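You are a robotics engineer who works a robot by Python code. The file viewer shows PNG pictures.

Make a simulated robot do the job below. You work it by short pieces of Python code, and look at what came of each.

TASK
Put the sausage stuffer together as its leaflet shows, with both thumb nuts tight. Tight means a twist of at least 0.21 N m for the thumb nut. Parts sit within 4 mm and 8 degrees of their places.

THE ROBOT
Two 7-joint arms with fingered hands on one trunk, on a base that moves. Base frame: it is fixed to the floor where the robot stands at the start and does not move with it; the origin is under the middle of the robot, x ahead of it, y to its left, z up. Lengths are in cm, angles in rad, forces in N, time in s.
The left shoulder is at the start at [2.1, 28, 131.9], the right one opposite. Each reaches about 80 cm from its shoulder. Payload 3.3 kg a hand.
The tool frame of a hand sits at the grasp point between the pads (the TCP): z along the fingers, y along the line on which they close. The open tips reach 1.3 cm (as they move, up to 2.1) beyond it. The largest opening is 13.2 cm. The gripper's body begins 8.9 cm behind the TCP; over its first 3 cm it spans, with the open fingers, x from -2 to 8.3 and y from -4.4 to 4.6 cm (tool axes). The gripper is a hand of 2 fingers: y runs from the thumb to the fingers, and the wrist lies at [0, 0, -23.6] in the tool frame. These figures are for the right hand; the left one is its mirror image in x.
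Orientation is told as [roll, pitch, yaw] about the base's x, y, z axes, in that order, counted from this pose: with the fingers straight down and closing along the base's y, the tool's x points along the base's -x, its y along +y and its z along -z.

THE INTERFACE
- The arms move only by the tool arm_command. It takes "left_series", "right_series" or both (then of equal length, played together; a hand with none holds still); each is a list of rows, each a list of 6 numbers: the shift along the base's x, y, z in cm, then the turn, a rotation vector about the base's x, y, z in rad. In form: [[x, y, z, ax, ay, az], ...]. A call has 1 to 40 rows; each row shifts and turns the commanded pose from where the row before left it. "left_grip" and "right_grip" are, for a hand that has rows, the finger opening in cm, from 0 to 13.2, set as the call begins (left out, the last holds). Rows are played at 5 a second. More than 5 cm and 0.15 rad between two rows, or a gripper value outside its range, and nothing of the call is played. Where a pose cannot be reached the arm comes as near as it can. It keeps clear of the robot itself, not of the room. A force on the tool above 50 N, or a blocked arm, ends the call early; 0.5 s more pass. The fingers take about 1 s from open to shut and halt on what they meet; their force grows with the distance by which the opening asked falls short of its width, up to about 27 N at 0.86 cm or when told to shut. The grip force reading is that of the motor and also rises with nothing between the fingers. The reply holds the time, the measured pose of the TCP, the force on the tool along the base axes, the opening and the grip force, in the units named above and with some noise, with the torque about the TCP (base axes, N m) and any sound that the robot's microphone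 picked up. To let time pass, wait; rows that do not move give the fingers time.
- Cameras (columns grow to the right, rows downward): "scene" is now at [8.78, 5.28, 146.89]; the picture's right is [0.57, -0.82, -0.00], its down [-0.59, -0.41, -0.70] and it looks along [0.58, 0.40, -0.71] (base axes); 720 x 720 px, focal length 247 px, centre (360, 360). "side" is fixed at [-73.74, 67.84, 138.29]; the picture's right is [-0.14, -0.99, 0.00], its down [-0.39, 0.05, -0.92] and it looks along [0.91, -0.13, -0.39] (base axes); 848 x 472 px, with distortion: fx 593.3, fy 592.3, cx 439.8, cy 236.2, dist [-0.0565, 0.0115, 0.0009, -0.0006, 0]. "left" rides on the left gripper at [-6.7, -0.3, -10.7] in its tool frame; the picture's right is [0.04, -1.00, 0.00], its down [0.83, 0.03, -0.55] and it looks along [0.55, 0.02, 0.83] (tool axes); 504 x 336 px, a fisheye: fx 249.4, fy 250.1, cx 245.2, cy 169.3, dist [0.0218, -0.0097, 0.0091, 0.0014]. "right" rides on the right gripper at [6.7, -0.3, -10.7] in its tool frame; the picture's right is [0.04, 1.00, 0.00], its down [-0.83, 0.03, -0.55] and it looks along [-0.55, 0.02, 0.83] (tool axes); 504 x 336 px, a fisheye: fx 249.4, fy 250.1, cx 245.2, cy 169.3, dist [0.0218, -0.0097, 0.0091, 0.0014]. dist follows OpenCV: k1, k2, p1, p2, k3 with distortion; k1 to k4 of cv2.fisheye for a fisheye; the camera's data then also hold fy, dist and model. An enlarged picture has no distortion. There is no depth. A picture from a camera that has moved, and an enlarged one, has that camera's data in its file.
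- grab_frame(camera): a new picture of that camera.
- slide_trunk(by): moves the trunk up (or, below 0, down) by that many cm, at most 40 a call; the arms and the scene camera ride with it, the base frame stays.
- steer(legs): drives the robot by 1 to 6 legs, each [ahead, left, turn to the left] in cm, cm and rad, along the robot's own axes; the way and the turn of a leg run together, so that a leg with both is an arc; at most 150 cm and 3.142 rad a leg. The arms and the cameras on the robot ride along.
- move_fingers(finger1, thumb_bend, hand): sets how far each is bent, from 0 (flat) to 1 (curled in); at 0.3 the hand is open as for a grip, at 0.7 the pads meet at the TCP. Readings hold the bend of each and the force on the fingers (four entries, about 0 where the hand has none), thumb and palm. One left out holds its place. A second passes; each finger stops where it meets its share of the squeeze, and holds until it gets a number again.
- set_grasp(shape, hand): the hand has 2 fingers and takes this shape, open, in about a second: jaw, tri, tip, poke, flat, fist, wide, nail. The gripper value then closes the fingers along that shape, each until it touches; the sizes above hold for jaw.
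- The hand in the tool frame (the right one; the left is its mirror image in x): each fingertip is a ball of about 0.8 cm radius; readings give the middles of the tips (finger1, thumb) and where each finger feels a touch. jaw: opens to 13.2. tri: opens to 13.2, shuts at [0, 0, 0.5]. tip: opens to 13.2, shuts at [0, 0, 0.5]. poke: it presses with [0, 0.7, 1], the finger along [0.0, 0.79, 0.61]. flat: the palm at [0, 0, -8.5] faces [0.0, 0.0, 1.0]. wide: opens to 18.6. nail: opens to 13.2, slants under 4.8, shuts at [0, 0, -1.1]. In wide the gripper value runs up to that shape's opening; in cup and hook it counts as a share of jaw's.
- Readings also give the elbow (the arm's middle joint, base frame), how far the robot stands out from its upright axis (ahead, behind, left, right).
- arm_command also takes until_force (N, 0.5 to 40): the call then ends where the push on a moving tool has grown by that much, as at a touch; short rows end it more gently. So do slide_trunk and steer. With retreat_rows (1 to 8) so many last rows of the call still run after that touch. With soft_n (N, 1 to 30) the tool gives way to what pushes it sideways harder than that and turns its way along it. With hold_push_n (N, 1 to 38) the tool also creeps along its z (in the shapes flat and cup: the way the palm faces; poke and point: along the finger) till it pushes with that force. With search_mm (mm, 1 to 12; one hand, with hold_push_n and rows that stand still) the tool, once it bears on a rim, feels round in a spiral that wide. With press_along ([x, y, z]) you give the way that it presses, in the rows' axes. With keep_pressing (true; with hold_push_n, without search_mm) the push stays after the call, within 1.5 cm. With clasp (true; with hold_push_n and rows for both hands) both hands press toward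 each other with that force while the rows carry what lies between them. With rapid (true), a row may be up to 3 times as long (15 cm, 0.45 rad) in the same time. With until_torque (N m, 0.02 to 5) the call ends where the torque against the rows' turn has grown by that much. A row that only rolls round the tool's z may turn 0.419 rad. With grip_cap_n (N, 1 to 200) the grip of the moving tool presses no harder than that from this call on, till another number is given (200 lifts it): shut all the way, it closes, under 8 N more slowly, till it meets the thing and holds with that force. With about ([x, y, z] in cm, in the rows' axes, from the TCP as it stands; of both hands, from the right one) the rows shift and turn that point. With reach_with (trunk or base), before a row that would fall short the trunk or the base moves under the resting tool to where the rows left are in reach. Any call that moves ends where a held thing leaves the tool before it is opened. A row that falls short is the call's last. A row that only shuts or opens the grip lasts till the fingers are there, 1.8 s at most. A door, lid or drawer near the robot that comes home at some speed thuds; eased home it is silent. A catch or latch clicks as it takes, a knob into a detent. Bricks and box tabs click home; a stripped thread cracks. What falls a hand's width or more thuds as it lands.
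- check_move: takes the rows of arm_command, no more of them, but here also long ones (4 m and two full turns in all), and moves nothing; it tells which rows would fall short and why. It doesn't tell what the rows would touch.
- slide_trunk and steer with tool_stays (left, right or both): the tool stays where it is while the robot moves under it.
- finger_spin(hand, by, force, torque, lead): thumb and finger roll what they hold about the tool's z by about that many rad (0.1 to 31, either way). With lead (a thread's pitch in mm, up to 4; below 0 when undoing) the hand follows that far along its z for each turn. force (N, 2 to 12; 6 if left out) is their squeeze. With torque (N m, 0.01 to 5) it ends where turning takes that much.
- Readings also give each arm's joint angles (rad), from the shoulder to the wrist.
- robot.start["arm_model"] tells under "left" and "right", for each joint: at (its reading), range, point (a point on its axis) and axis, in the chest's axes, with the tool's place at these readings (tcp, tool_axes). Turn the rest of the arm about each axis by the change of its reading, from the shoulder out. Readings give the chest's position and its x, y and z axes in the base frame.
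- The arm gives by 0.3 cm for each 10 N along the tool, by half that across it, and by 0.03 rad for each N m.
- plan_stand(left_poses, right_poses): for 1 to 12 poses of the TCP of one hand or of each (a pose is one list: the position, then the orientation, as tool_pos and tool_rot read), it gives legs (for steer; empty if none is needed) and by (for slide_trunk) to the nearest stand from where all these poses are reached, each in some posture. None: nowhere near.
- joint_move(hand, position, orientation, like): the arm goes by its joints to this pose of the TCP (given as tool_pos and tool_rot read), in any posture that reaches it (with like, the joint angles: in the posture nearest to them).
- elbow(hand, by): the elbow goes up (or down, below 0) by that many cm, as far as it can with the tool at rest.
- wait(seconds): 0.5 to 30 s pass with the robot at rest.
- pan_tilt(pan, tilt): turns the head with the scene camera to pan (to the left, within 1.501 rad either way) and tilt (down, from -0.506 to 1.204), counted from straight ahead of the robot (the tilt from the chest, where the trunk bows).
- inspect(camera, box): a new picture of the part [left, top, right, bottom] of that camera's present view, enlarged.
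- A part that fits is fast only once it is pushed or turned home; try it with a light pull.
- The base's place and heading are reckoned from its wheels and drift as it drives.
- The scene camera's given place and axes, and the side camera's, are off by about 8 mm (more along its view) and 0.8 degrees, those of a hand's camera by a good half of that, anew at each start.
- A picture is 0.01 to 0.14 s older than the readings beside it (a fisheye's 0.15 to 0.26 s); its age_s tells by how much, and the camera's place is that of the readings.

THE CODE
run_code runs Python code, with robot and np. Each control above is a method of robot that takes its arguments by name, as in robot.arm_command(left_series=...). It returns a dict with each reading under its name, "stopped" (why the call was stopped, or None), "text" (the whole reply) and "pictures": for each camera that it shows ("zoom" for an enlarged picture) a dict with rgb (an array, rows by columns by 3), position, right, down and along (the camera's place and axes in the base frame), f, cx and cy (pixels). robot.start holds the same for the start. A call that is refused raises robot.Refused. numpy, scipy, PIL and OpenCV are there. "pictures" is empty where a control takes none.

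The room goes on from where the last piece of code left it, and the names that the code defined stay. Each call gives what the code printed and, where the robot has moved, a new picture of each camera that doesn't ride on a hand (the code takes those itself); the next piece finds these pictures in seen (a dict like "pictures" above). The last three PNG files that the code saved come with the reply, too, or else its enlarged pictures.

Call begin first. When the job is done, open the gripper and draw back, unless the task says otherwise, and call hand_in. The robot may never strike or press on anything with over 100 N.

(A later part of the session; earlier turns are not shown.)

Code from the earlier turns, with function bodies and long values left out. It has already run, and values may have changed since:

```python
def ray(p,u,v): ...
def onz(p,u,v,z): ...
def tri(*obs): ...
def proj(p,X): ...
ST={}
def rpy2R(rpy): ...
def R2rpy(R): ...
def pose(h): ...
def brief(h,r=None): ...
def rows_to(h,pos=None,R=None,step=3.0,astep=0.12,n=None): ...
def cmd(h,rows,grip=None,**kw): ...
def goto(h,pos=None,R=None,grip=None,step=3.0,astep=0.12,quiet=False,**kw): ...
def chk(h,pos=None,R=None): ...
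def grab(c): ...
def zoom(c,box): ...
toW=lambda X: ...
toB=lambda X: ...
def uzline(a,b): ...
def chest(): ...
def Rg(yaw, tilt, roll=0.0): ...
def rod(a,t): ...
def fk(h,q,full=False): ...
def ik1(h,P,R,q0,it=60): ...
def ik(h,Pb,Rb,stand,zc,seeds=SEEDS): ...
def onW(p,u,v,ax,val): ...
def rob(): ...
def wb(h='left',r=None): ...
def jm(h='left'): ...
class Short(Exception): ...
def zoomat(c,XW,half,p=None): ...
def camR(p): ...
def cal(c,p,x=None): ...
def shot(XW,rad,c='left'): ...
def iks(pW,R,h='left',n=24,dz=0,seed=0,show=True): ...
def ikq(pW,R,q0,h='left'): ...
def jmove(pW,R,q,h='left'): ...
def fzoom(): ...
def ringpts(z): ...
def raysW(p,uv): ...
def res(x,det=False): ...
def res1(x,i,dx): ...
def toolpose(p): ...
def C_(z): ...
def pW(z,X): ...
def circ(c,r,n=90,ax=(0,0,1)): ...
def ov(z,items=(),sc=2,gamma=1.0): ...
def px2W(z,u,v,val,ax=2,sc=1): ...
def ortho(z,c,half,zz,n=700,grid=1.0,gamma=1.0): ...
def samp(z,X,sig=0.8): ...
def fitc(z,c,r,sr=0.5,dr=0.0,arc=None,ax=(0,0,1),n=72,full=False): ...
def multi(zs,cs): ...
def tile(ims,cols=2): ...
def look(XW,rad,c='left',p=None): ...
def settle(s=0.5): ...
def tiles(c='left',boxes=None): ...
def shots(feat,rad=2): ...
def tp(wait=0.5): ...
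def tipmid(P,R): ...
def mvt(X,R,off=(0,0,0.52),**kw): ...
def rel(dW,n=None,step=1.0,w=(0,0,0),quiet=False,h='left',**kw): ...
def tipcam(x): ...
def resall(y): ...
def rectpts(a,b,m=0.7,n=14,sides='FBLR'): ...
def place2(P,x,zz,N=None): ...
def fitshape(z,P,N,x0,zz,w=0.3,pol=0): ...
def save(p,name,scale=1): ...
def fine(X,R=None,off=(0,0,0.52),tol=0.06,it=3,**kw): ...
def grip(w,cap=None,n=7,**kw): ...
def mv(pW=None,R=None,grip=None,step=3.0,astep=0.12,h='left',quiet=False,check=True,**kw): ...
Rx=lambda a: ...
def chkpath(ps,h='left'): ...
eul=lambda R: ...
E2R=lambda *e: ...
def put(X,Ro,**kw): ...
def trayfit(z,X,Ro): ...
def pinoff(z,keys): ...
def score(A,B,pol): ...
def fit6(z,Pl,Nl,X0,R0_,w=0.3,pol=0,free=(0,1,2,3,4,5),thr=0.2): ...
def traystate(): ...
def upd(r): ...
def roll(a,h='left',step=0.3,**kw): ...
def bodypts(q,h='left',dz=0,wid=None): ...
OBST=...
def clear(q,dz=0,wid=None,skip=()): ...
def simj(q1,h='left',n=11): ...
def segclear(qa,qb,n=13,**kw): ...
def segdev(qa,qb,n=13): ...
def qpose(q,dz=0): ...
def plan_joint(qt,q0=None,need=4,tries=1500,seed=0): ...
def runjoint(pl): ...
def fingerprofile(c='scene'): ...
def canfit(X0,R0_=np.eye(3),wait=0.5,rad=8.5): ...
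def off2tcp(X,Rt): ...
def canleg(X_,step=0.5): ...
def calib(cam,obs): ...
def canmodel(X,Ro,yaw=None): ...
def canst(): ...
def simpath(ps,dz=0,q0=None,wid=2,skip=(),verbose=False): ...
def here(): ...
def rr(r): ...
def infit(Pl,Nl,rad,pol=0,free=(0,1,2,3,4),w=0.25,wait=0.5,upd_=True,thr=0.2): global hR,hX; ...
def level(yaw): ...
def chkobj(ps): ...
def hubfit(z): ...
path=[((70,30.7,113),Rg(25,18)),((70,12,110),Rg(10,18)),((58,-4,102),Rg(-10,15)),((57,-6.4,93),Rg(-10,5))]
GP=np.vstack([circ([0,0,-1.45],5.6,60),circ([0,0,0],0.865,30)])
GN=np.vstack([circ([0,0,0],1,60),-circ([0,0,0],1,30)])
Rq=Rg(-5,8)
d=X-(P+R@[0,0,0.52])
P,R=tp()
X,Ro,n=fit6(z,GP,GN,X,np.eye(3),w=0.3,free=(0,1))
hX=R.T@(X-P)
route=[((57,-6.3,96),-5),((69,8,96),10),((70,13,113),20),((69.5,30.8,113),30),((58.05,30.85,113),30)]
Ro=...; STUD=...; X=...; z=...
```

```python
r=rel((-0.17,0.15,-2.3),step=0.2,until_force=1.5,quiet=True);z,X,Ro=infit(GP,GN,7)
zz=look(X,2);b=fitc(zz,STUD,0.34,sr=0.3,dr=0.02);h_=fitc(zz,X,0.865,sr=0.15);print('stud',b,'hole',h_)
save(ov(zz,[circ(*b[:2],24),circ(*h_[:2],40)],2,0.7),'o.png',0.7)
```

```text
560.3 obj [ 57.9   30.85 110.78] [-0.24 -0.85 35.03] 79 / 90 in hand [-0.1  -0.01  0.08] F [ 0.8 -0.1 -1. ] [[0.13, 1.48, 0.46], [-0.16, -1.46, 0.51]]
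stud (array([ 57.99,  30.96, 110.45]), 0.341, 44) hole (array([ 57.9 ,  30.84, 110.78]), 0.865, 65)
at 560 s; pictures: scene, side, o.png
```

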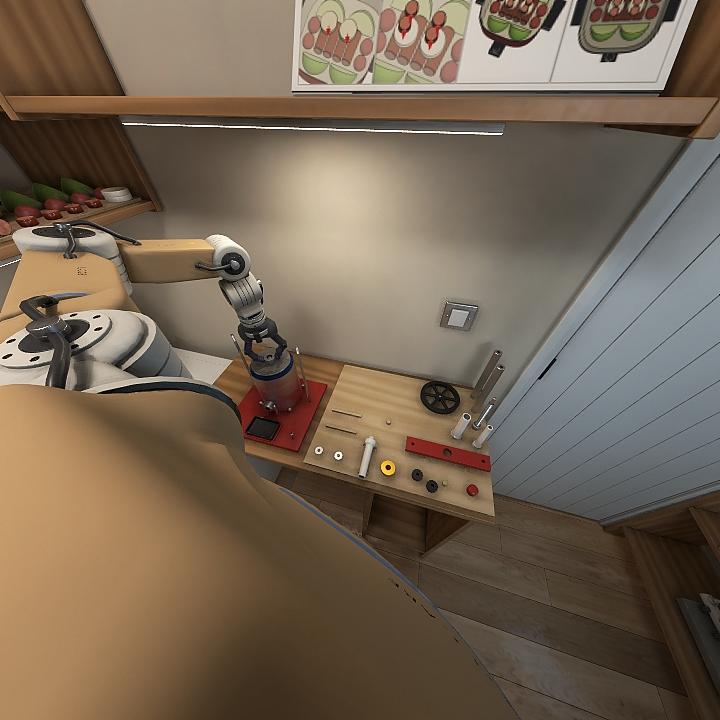

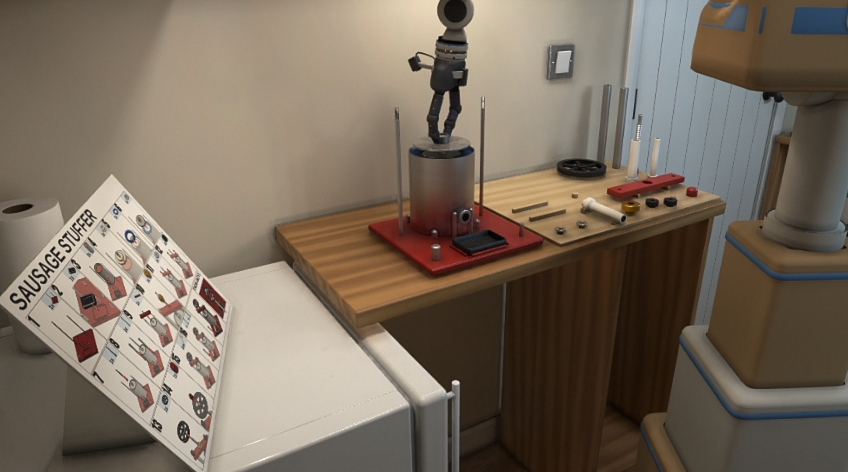

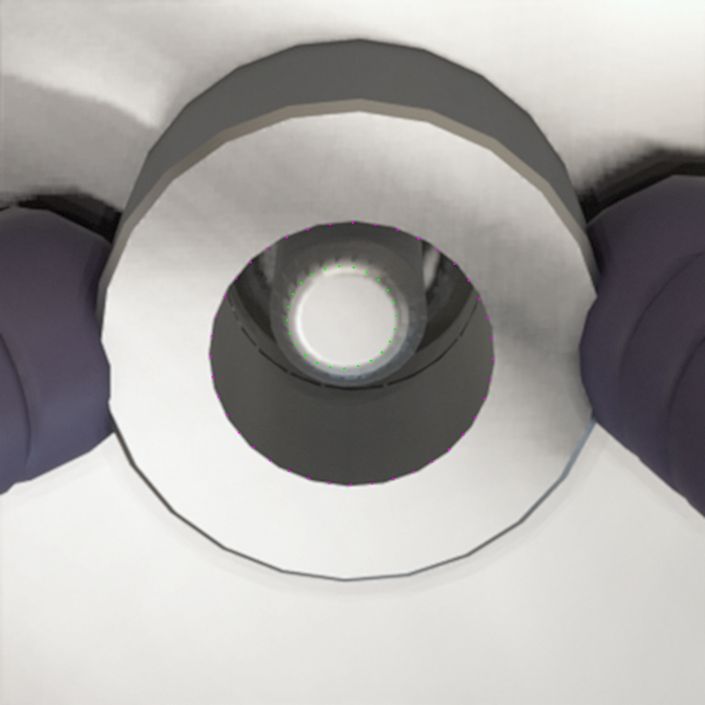

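```python
rel((0.07,0.1,0),quiet=True);r=rel((0,0,-2.5),step=0.15,until_force=3.5);z,X,Ro=infit(GP,GN,7)
zz=look(X,2);zs=look((58,30.8,109),4,c='side')
save(tile([ov(zz,[],1,0.7),zs['rgb']]),'o.png')
```

```text
t 564.2 W [ 57.85  30.89 109.18] roll,tilt,yaw [-0.46  7.51 30.25] F [ 0.7  0.6 -0.5] M [ 0.01 -0.03  0.  ] w 2.67 gf 12.0 stop: stopped in row 15 (left hand): the force on the tool changed by as much as was asked; the commanded pose now lies on the row's line, as far along as the tool got
564.7 obj [ 57.95  30.76 109.1 ] [ 0.11 -0.47 34.89] 76 / 90 in hand [-0.09 -0.04  0.06] F [-0.4 -0.5 -0.3] [[0.12, 1.52, 0.37], [-0.14, -1.53, 0.58]]
at 565 s; pictures: scene, side, o.png
```

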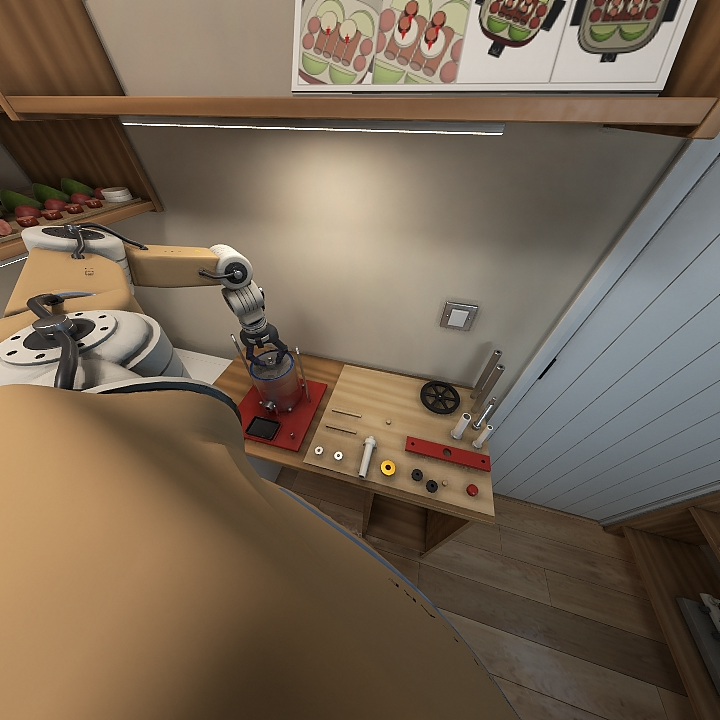

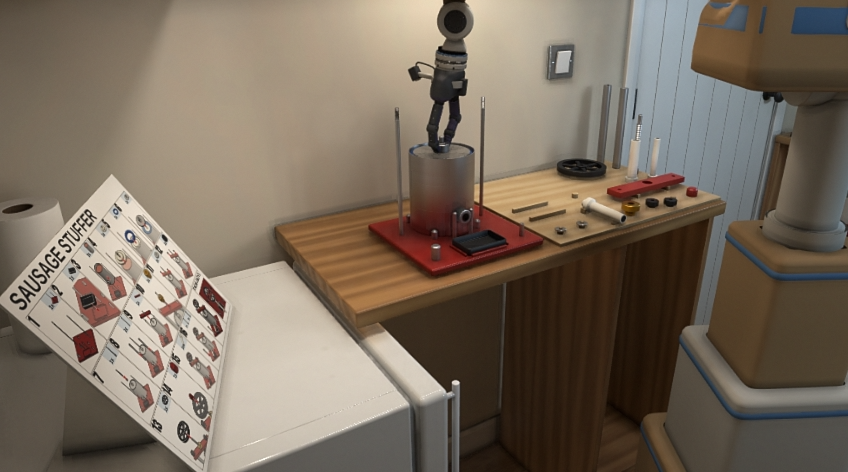

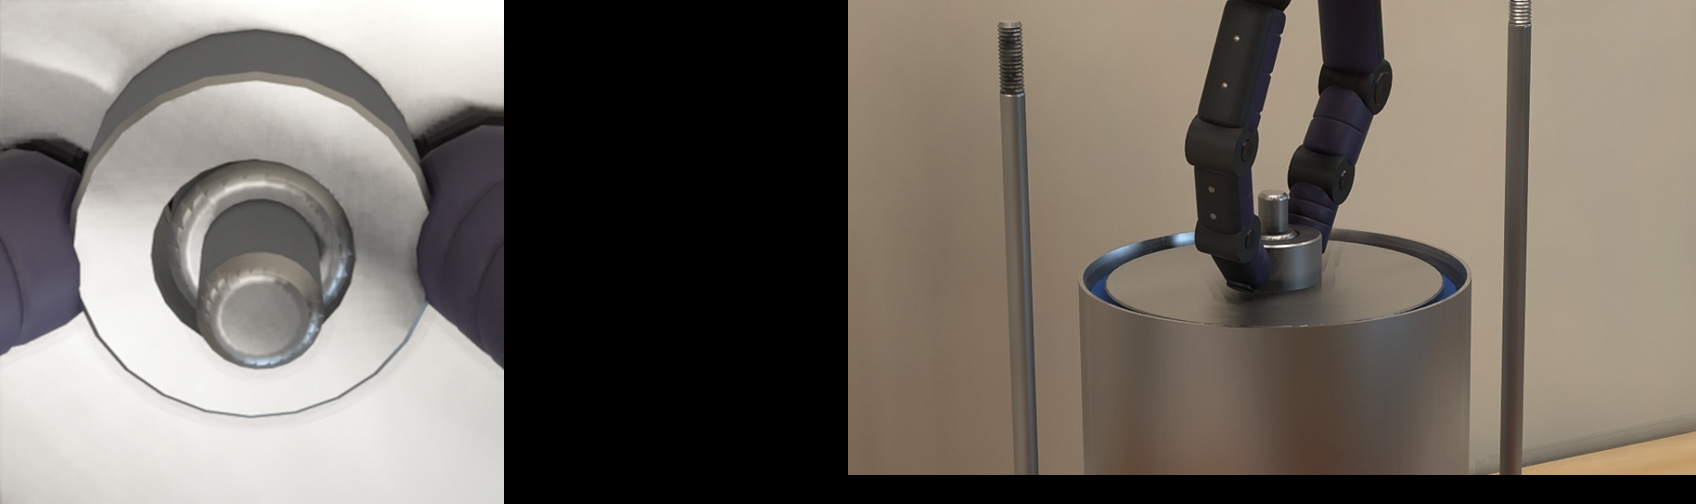

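```python
import inspect as _i
print(here()); print(jm())
print(OBST)
print({k:v for k,v in ST.items() if k not in('text','pictures')})
```

```text
(array([ 57.85,  30.89, 109.18]), array([[-0.58, -0.81,  0.08],
       [-0.81,  0.58,  0.1 ],
       [-0.13, -0.01, -0.99]]))
q [ 1.5   1.61 -1.84  1.68 -1.17 -0.15 -2.01] margin [1.47 0.95 0.73 0.83 0.3  1.86 0.99] elbow [ 37.76  38.32 146.69] chest z 147.14
None
{'rodL': ((57.97, 40.55), 0.4, 117.3), 'rodR': ((57.8, 21.05), 0.4, 117.3), 'can': ((57.95, 30.7), 6.6, 107.8), 'sl1': ((68.9, -33.6), 1.1, 113), 'sl2': ((74.8, -33.6), 1.1, 113), 'spn': ((62.7, -33.7), 0.7, 106.3), 'nzK': ((58.2, -27.5), 1.3, 101.3), 'nzT': ((56.3, -33.5), 1, 101.3)}
{'stopped': None, 't': 564.7, 'left_tool_pos': [40.02, 51.95, 109.18], 'left_tool_rot': [-0.008, -0.131, 0.952], 'left_ft_force': [-0.2, -0.6, -0.3], 'left_moment': [0.0, 0.0, -0.01], 'left_width': 2.67, 'left_grasp_force': 11.9, 'left_shape': 'jaw', 'left_bend': [0.63, 0.62], 'left_finger forces': [11.4, 0.0, 0.0, 0.0, 11.8, 0.0], 'left_fingertips': [[0.01, 1.96, 0.52], [0.03, -2.07, 0.39]], 'left_joint angles': [1.501, 1.613, -1.838, 1.681, -1.171, -0.15, -2.012], 'left_elbow': [18.65, 50.46, 146.69], 'right_tool_pos': [36.65, -41.97, 122.96], 'right_tool_rot': [0.0, -0.298, -0.11], 'right_ft_force': [-0.1, 0.2, -0.6], 'right_moment': [0.01, 0.01, -0.01], 'right_width': 13.18, 'right_grasp_force': 0.1, 'right_shape': 'jaw', 'right_bend': [0.3, 0.3], 'right_finger forces': [0.1, 0.1, 0.0, 0.0, 0.1, 0.0], 'right_fingertips': [[0.02, 7.36, 0.57], [0.03, -7.38, 0.49]], 'right_joint angles': [1.962, 1.051, -1.763, 2.484, -1.463, -0.059, 1.415], 'right_elbow': [19.73, -59.38, 153.11], 'trunk travel left (down, up)': [-75.3, 0.8], 'robot x, y, heading': [8.14, -5.57, -0.12], 'stands out':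 [34.0, 28.7, 68.0, 58.1], 'chest position': [8.59, -5.7, 147.14], 'chest axes': [[0.9927, -0.1205, -0.0019], [0.1205, 0.9927, -0.0009], [0.002, 0.0007, 1.0]], 'head pan, tilt': [0.801, 0.799], 'arm_model': {'left': {'at': [-0.18989, 2.52951, 0.55013, 2.16491, -1.03952, 0.82816, -1.92894], 'range': [[-1.15192, 2.96706], [-0.40143, 2.56563], [-2.56563, 2.56563], [0.03491, 2.51327], [-1.46608, 1.46608], [-2.00713, 2.00713], [-3.00197, 3.00197]], 'point': [[1.67, 21.21, 0.13], [1.67, 27.81, 0.14], [3.0, 32.82, 7.17], [8.64, 43.3, 23.96], [23.39, 30.59, 19.37], [28.31, 32.43, 14.63], [28.36, 32.44, 9.13]], 'axis': [[0.0, -1.0, -0.0016], [0.9825, 0.0003, -0.1864], [-0.1525, -0.5734, -0.805], [0.4223, 0.6986, -0.5776], [-0.6265, -0.2356, -0.743], [-0.3508, 0.9364, -0.001], [-0.0091, -0.0023, 1.0]], 'slides': [False, False, False, False, False, False, False], 'tcp': [28.53, 32.48, -9.0], 'tool_axes': [[-1.0, -0.0003, -0.0091], [-0.0003, 1.0, 0.0023], [0.0091, 0.0023, -1.0]]}, 'right': {'at': [2.64732, -0.1295, -1.86174, 1.53868, -1.09991, 1.06971, 1.77587], 'range': [[-1.15192, 2.96706], [-0.40143, 2.56563], [-2.56563, 2.56563], [0.03491, 2.51327], [-1.46608, 1.46608], [-2.00713, 2.00713], [-3.00197, 3.00197]], 'point': [[1.67, -21.62, 0.06], [1.67, -28.23, 0.05], [5.76, -27.11, 7.69], [15.86, -21.82, 24.82], [21.31, -2.65, 23.06], [27.42, -1.38, 19.72], [27.48, -1.37, 14.22]], 'axis': [[0.0, -1.0, -0.0016], [0.8814, 0.0008, -0.4723], [0.4683, 0.1277, 0.8743], [-0.8619, 0.2837, 0.4203], [0.4618, 0.0971, 0.8816], [-0.2045, 0.9789, -0.0007], [0.0096, 0.0013, -1.0]], 'slides': [False, False, False, False, False, False, False], 'tcp': [27.65, -1.35, -3.91], 'tool_axes': [[-1.0, -0.0009, -0.0096], [-0.0009, 1.0, 0.0013], [0.0096, 0.0013, -1.0]]}}, "right joints allow a turn about the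 tool's z of": [1.571, -4.363], 'left hand out of reach, approached as far as the arm can': 'row 1', "left joints allow a turn about the tool's z of": [0.873, -4.887], 'left_mean force': [0.33, -0.37, 0.42], 'right_mean force': [0.3, 0.25, -0.23], 'stopped in row 11 (left hand)': "the force on the tool changed by as much as was asked; the commanded pose now lies on the row's line, as far along as the tool got", 'stopped in row 8 (left hand)': "the force on the tool changed by as much as was asked; the commanded pose now lies on the row's line, as far along as the tool got", 'stopped in row 1 (left hand)': 'the held thing left the tool; the commanded pose is now the measured one', 'stopped in row 12 (left hand)': "the force on the tool changed by as much as was asked; the commanded pose now lies on the row's line, as far along as the tool got", 'stopped in row 3 (left hand)': "the force on the tool changed by as much as was asked; the commanded pose now lies on the row's line, as far along as the tool got", 'stopped in row 6 (left hand)': "the force on the tool changed by as much as was asked; the commanded pose now lies on the row's line, as far along as the tool got", 'stopped in row 5 (left hand)': "the force on the tool changed by as much as was asked; the commanded pose now lies on the row's line, as far along as the tool got", 'stopped in row 15 (left hand)': "the force on the tool changed by as much as was asked; the commanded pose now lies on the row's line, as far along as the tool got", 'left_touch': [[0.12, 1.52, 0.37], [-0.14, -1.53, 0.58]]}
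at 565 s; pictures: none, as the robot has not moved
```

```python
r=rel([0,0,-0.6],step=0.12,until_force=5)
print(here()[0], ST['left_ft_force'], ST['stopped'])
r=rel([0,0,0.1],step=0.1)
print(here()[0], ST['left_ft_force'])
grip(4.6)
rel([0,0,4],step=1.0)
settle(0.5)
z=grab('left')
a=ov(z,[],sc=2)
b=look([58,30.8,108.5],9,'side')
c=look([58,30.8,108.5],9,'scene')
print(type(a),type(b))
```

```text
t 566.2 W [ 57.83  30.76 109.16] roll,tilt,yaw [-0.46  7.51 30.25] F [-1.3  0.4  1. ] M [ 0.04  0.01 -0.06] w 2.67 gf 12.8 stop: stopped in row 5 (left hand): the force on the tool changed by as much as was asked; the commanded pose now lies on the row's line, as far along as the tool got
[ 57.83  30.76 109.16] [-1.3, -0.2, 1.0] stopped in row 5 (left hand): the force on the tool changed by as much as was asked; the commanded pose now lies on the row's line, as far along as the tool got
t 566.5 W [ 57.95  30.95 109.15] roll,tilt,yaw [-0.46  7.51 30.25] F [ 0.4  0.2 -0.2] M [ 0.02 -0.05  0.01] w 2.67 gf 11.5 stop: None
[ 57.95  30.95 109.15] [0.3, 0.4, -0.2]
t 568.7 W [ 57.93  30.97 109.16] roll,tilt,yaw [-0.46  7.51 30.25] F [-0.  -0.3 -0.8] M [-0.01 -0.01 -0.01] w 4.66 gf 0.0 stop: None
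  fingers [0.0, 0.0, 0.1, 0.0, 0.0, 0.0] [[0.05, 3.13, 0.45], [0.08, -3.23, 0.44]]
t 570.0 W [ 57.78  31.   113.21] roll,tilt,yaw [-0.46  7.51 30.25] F [-0.1 -0.2 -0.6] M [0.02 0.01 0.01] w 4.66 gf 0.0 stop: None
<class 'numpy.ndarray'> <class 'dict'>
at 570 s; pictures: scene, side, 1215_zoom.png, 1217_zoom.png
```

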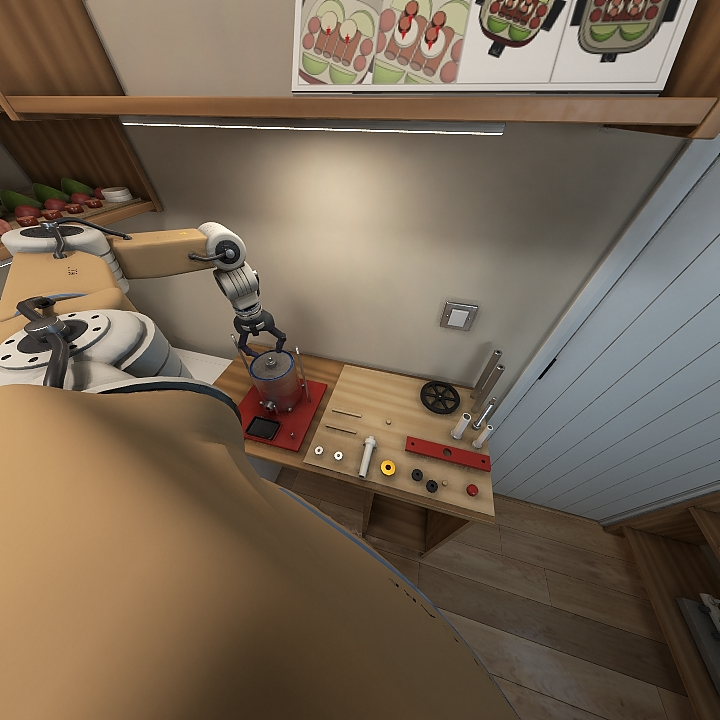

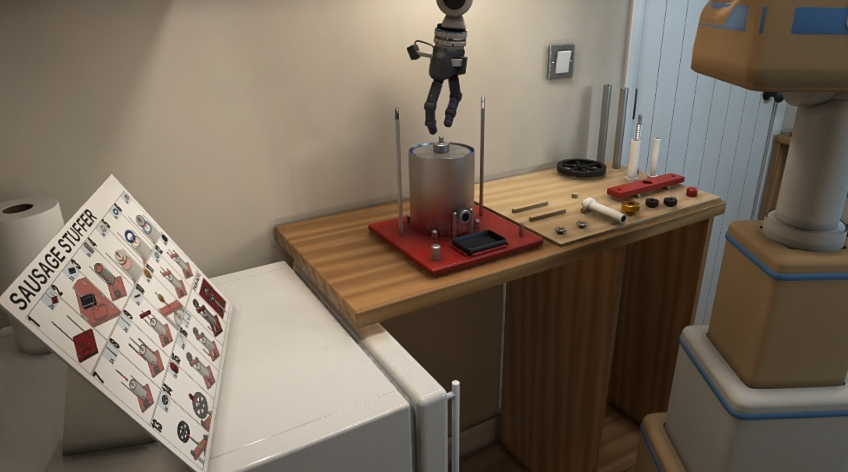

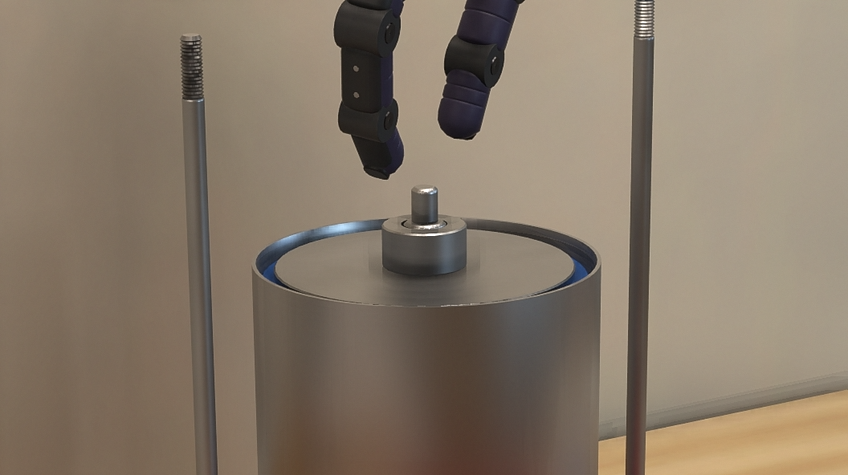

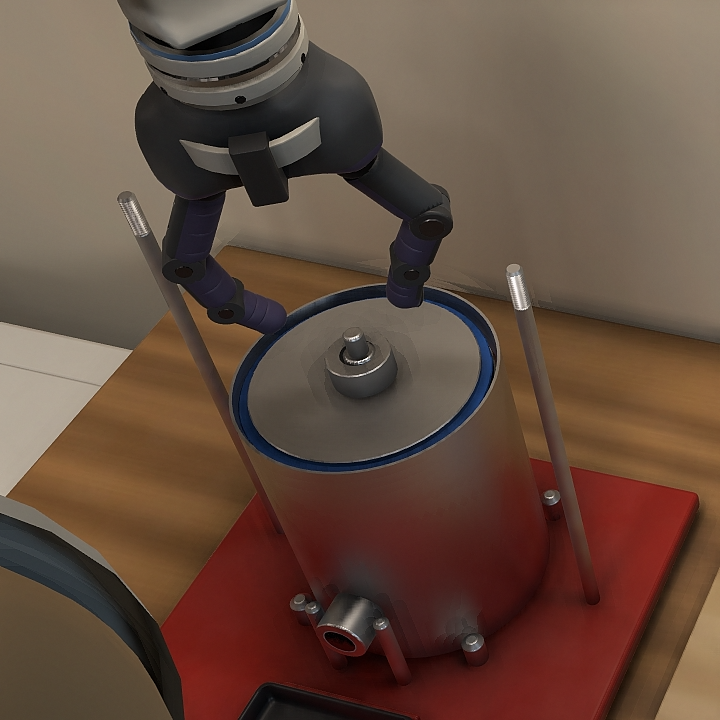

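```python
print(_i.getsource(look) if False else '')
z=grab('left')
save(ov(z,[circ([58.05,30.85,110.45],0.34),circ([57.98,30.75,107.8],6.55)],sc=3),'a.png') if False else None
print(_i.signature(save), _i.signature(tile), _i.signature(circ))
r1=robot.inspect(camera='side',box=[0,170,240,472])
r2=robot.inspect(camera='side',box=[90,240,240,400])
r3=robot.inspect(camera='side',box=[90,340,240,472])
```

```text
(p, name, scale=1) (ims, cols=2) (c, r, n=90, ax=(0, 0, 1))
at 570 s; pictures: 1220_zoom.png, 1221_zoom.png, 1222_zoom.png
```

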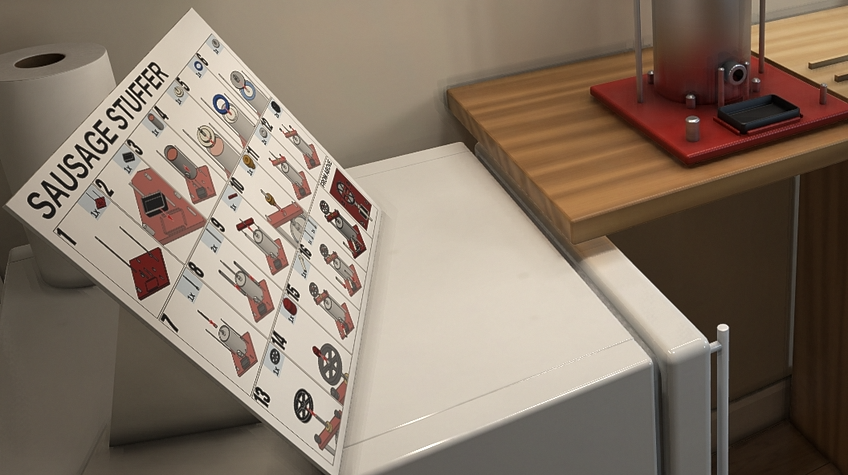

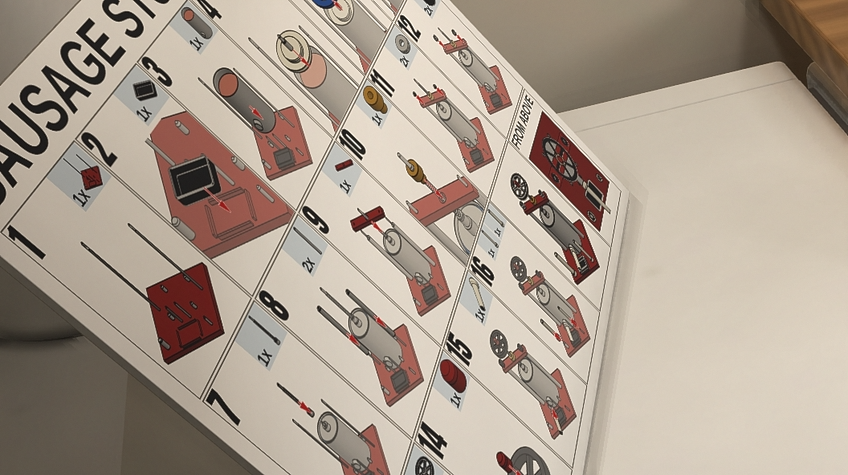

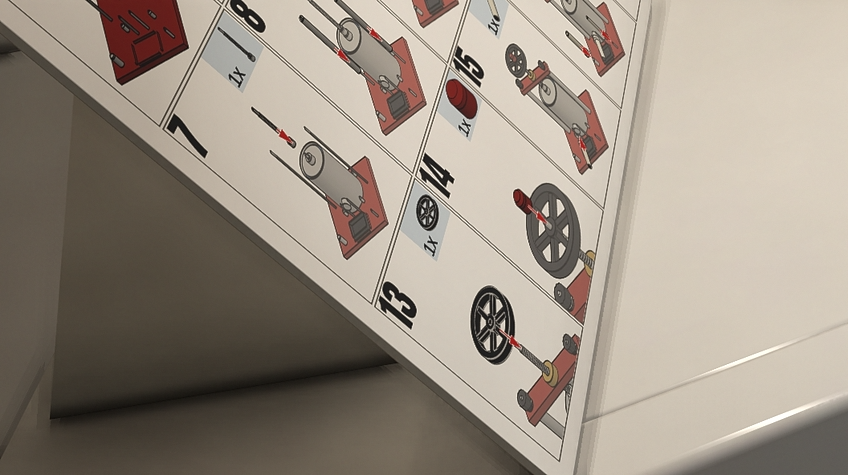

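```python
z=grab('left')
z1=look([58.05,30.85,109.5],4,'left')
a=ov(z,[circ([58.05,30.85,110.45],0.34),circ([57.98,30.75,107.8],6.55)],sc=3)
save(a,'a.png')
b=ov(z1,[circ([58.05,30.85,110.45],0.34),circ([58.05,30.85,109.1],1.6)],sc=2)
save(b,'b.png')
print(fitc(z1,[58.05,30.85,110.45],0.34,sr=0.25))
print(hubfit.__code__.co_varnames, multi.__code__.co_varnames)
```

```text
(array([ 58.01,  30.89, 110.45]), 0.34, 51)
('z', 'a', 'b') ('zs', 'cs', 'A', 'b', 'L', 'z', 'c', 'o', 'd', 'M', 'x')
at 570 s; pictures: a.png, b.png
```

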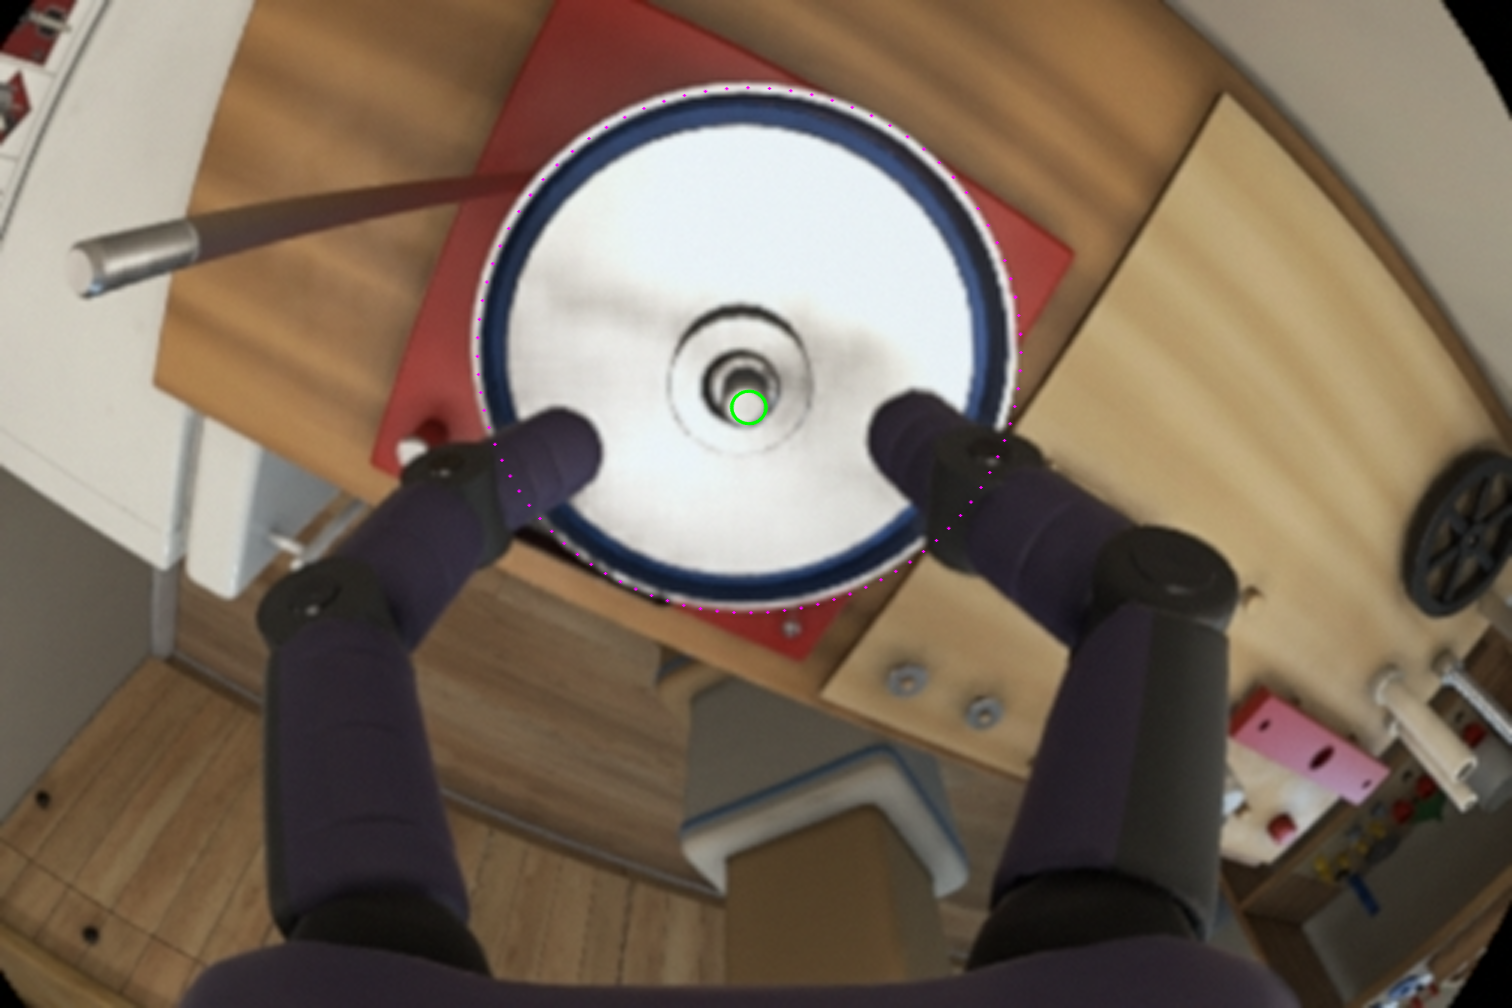

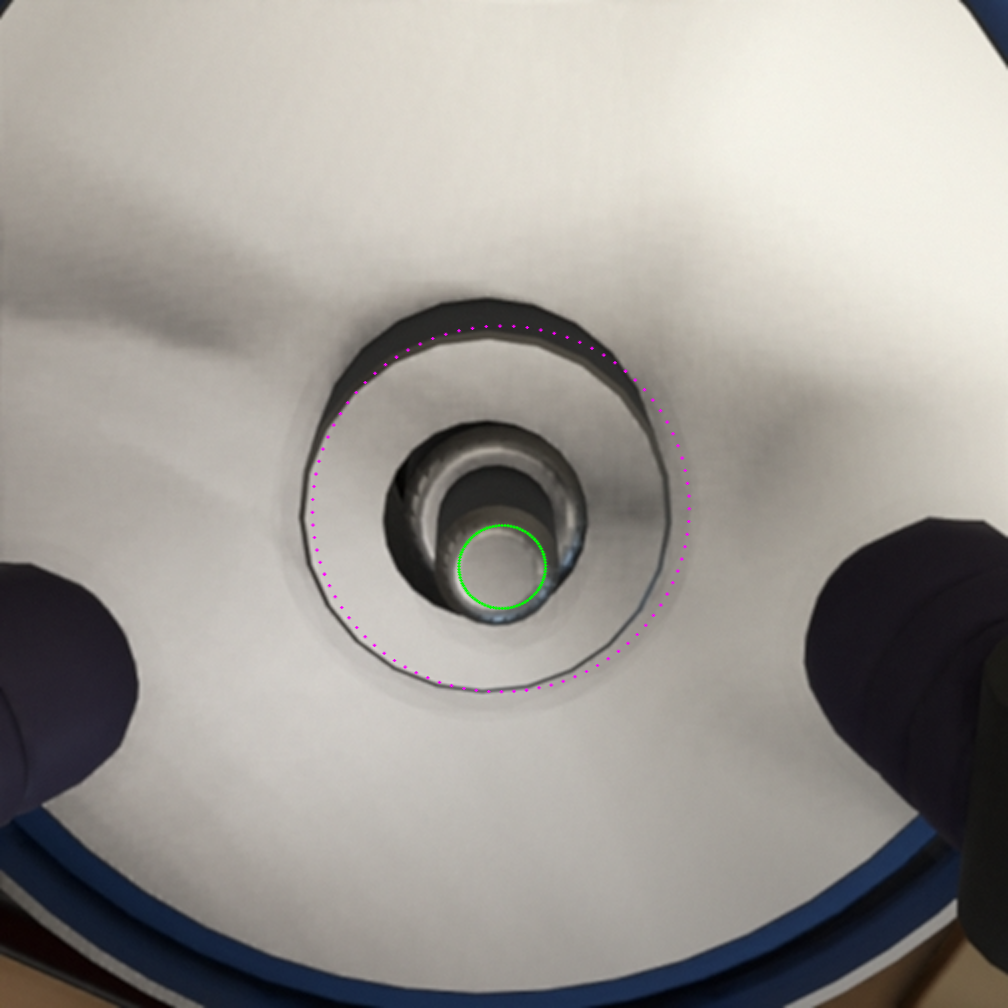

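```python
STUD=np.array([58.03,30.87,110.45])
RL=np.array([57.97,40.55,117.3]);RR=np.array([57.8,21.05,117.3])
ims=[];ZZ={}
for c in ['left','side','scene']:
    for nm,X in [('L',RL),('R',RR)]:
        try:
            zz=look(X-[0,0,0.7],2.5,c); ZZ[c,nm]=zz
            ims.append(ov(zz,[circ(X,0.4),circ(X-[0,0,2.4],0.4)],sc=1))
        except Exception as e: print(c,nm,e)
print([i.shape for i in ims])
save(tile(ims,2),'a.png')
```

```text
[(504, 504, 3), (504, 504, 3), (475, 848, 3), (475, 848, 3), (720, 720, 3), (720, 720, 3)]
at 570 s; pictures: a.png
```

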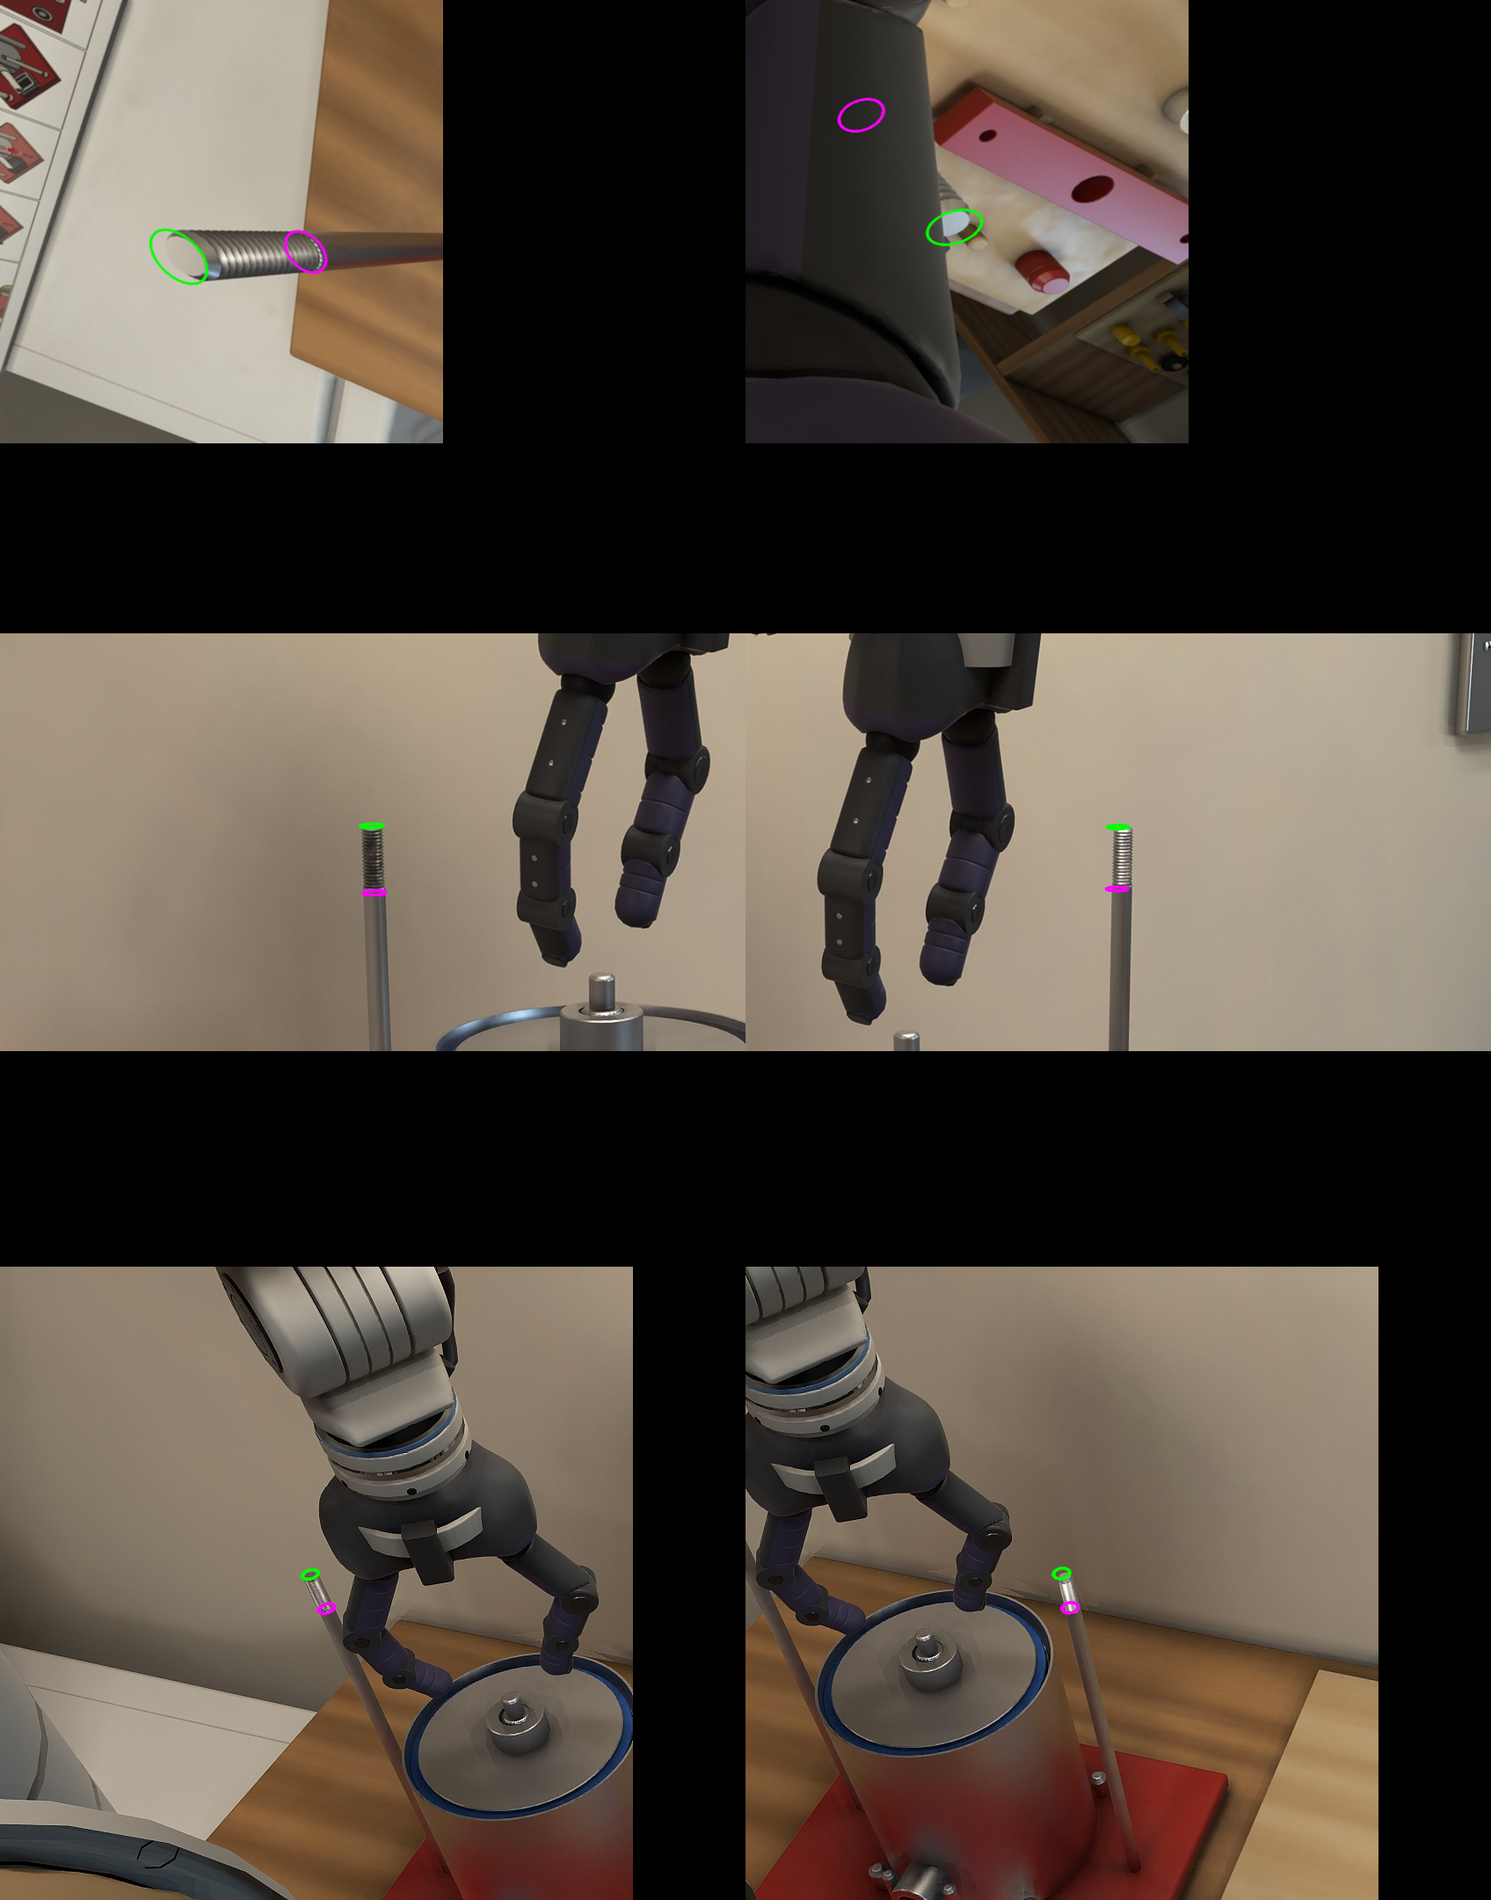

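```python
RL=np.array([57.97,40.55,117.25]);RR=np.array([57.76,20.95,117.25])
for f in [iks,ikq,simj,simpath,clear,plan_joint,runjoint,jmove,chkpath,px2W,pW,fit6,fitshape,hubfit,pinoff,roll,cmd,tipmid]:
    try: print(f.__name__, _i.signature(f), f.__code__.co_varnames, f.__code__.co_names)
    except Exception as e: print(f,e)
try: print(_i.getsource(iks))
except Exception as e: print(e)
import time
t0=time.time(); s=iks([58,30.8,127],Rg(30,10)); print(time.time()-t0); print(s)
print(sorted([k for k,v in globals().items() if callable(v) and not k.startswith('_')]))
```

```text
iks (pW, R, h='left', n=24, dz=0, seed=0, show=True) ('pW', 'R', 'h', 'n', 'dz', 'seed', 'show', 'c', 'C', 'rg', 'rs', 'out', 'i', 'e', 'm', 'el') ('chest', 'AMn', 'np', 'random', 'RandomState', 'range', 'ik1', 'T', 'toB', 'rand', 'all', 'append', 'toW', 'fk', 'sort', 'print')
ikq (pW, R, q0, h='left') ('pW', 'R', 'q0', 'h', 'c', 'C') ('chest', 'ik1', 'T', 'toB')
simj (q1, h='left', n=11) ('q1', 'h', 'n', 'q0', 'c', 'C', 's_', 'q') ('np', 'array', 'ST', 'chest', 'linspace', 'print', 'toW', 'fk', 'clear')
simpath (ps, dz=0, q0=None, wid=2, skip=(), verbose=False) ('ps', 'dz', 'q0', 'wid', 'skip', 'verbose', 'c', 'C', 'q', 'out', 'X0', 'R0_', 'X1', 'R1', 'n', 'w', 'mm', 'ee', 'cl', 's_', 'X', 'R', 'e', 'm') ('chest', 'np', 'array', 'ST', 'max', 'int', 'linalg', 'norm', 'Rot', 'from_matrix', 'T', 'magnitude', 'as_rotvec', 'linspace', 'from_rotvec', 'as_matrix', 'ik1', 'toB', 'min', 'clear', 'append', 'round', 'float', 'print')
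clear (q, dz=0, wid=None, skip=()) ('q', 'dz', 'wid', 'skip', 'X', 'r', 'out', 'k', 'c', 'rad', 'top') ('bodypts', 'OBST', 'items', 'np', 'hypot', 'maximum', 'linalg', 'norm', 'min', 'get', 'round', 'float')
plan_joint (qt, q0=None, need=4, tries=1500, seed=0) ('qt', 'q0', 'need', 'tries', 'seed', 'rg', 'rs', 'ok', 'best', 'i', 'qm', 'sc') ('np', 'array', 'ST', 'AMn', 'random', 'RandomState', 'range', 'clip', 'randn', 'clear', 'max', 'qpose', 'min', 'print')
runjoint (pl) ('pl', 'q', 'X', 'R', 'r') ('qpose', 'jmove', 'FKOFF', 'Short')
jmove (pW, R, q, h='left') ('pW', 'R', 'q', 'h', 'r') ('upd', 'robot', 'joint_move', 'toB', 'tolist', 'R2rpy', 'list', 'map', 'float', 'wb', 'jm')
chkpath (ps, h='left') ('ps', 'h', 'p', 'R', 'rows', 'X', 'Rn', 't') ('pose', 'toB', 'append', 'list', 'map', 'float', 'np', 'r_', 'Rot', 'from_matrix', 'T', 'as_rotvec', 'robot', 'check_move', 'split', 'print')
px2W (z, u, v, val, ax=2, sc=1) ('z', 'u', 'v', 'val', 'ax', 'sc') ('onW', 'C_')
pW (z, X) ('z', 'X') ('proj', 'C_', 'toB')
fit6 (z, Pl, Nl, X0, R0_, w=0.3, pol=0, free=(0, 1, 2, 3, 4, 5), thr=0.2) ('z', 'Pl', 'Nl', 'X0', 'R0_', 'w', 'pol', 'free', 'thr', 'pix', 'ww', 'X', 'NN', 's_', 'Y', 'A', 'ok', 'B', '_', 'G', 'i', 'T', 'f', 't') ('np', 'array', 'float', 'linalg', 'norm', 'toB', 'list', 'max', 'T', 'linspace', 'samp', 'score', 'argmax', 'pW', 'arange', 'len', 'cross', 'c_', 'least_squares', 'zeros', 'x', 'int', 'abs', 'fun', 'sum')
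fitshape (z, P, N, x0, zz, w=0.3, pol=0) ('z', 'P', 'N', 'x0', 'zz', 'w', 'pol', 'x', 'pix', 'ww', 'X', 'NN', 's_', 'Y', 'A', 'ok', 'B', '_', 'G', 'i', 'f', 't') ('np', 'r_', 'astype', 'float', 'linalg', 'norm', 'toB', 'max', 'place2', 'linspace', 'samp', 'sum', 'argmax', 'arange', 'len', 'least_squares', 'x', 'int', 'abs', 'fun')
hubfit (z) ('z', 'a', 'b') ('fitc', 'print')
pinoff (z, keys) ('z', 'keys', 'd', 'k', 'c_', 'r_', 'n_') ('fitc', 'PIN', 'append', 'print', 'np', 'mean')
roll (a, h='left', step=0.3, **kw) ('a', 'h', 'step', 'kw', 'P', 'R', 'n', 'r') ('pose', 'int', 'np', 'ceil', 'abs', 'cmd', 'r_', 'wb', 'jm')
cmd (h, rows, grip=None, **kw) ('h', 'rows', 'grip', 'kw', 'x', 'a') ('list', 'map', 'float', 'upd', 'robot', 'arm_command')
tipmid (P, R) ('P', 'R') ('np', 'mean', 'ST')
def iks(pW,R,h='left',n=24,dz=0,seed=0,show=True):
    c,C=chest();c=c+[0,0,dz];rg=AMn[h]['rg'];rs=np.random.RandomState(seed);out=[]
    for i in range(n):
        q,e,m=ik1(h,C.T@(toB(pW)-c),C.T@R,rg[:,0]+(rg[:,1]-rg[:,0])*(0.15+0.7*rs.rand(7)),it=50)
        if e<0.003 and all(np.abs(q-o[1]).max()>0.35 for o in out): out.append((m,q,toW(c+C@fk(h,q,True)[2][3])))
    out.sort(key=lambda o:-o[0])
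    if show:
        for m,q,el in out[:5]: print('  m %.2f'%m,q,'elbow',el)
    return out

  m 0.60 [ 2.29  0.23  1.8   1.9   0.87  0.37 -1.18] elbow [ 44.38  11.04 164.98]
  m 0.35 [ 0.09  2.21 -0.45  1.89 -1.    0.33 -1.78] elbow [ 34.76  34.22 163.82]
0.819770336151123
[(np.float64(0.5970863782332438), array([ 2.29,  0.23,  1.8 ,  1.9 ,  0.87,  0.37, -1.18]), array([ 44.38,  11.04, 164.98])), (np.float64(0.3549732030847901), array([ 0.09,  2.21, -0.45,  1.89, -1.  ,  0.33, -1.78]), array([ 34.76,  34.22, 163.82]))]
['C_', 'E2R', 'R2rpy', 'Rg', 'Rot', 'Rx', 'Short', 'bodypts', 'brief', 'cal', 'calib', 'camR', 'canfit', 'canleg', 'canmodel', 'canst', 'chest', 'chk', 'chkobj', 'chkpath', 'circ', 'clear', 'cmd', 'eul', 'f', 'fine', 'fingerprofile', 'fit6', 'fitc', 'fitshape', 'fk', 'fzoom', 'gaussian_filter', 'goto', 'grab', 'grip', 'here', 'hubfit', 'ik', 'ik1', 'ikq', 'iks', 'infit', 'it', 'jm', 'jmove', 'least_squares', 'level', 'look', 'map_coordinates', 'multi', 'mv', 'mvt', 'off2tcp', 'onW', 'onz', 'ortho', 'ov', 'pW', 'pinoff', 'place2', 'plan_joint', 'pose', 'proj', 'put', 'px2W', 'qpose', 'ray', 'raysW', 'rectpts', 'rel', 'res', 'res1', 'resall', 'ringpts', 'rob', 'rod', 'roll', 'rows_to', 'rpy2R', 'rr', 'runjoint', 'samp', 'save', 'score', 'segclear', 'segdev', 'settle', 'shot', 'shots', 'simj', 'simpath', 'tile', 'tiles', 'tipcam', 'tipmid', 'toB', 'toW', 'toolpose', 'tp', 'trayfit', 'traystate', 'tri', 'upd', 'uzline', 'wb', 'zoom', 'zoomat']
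at 570 s; pictures: none, as the robot has not moved
```

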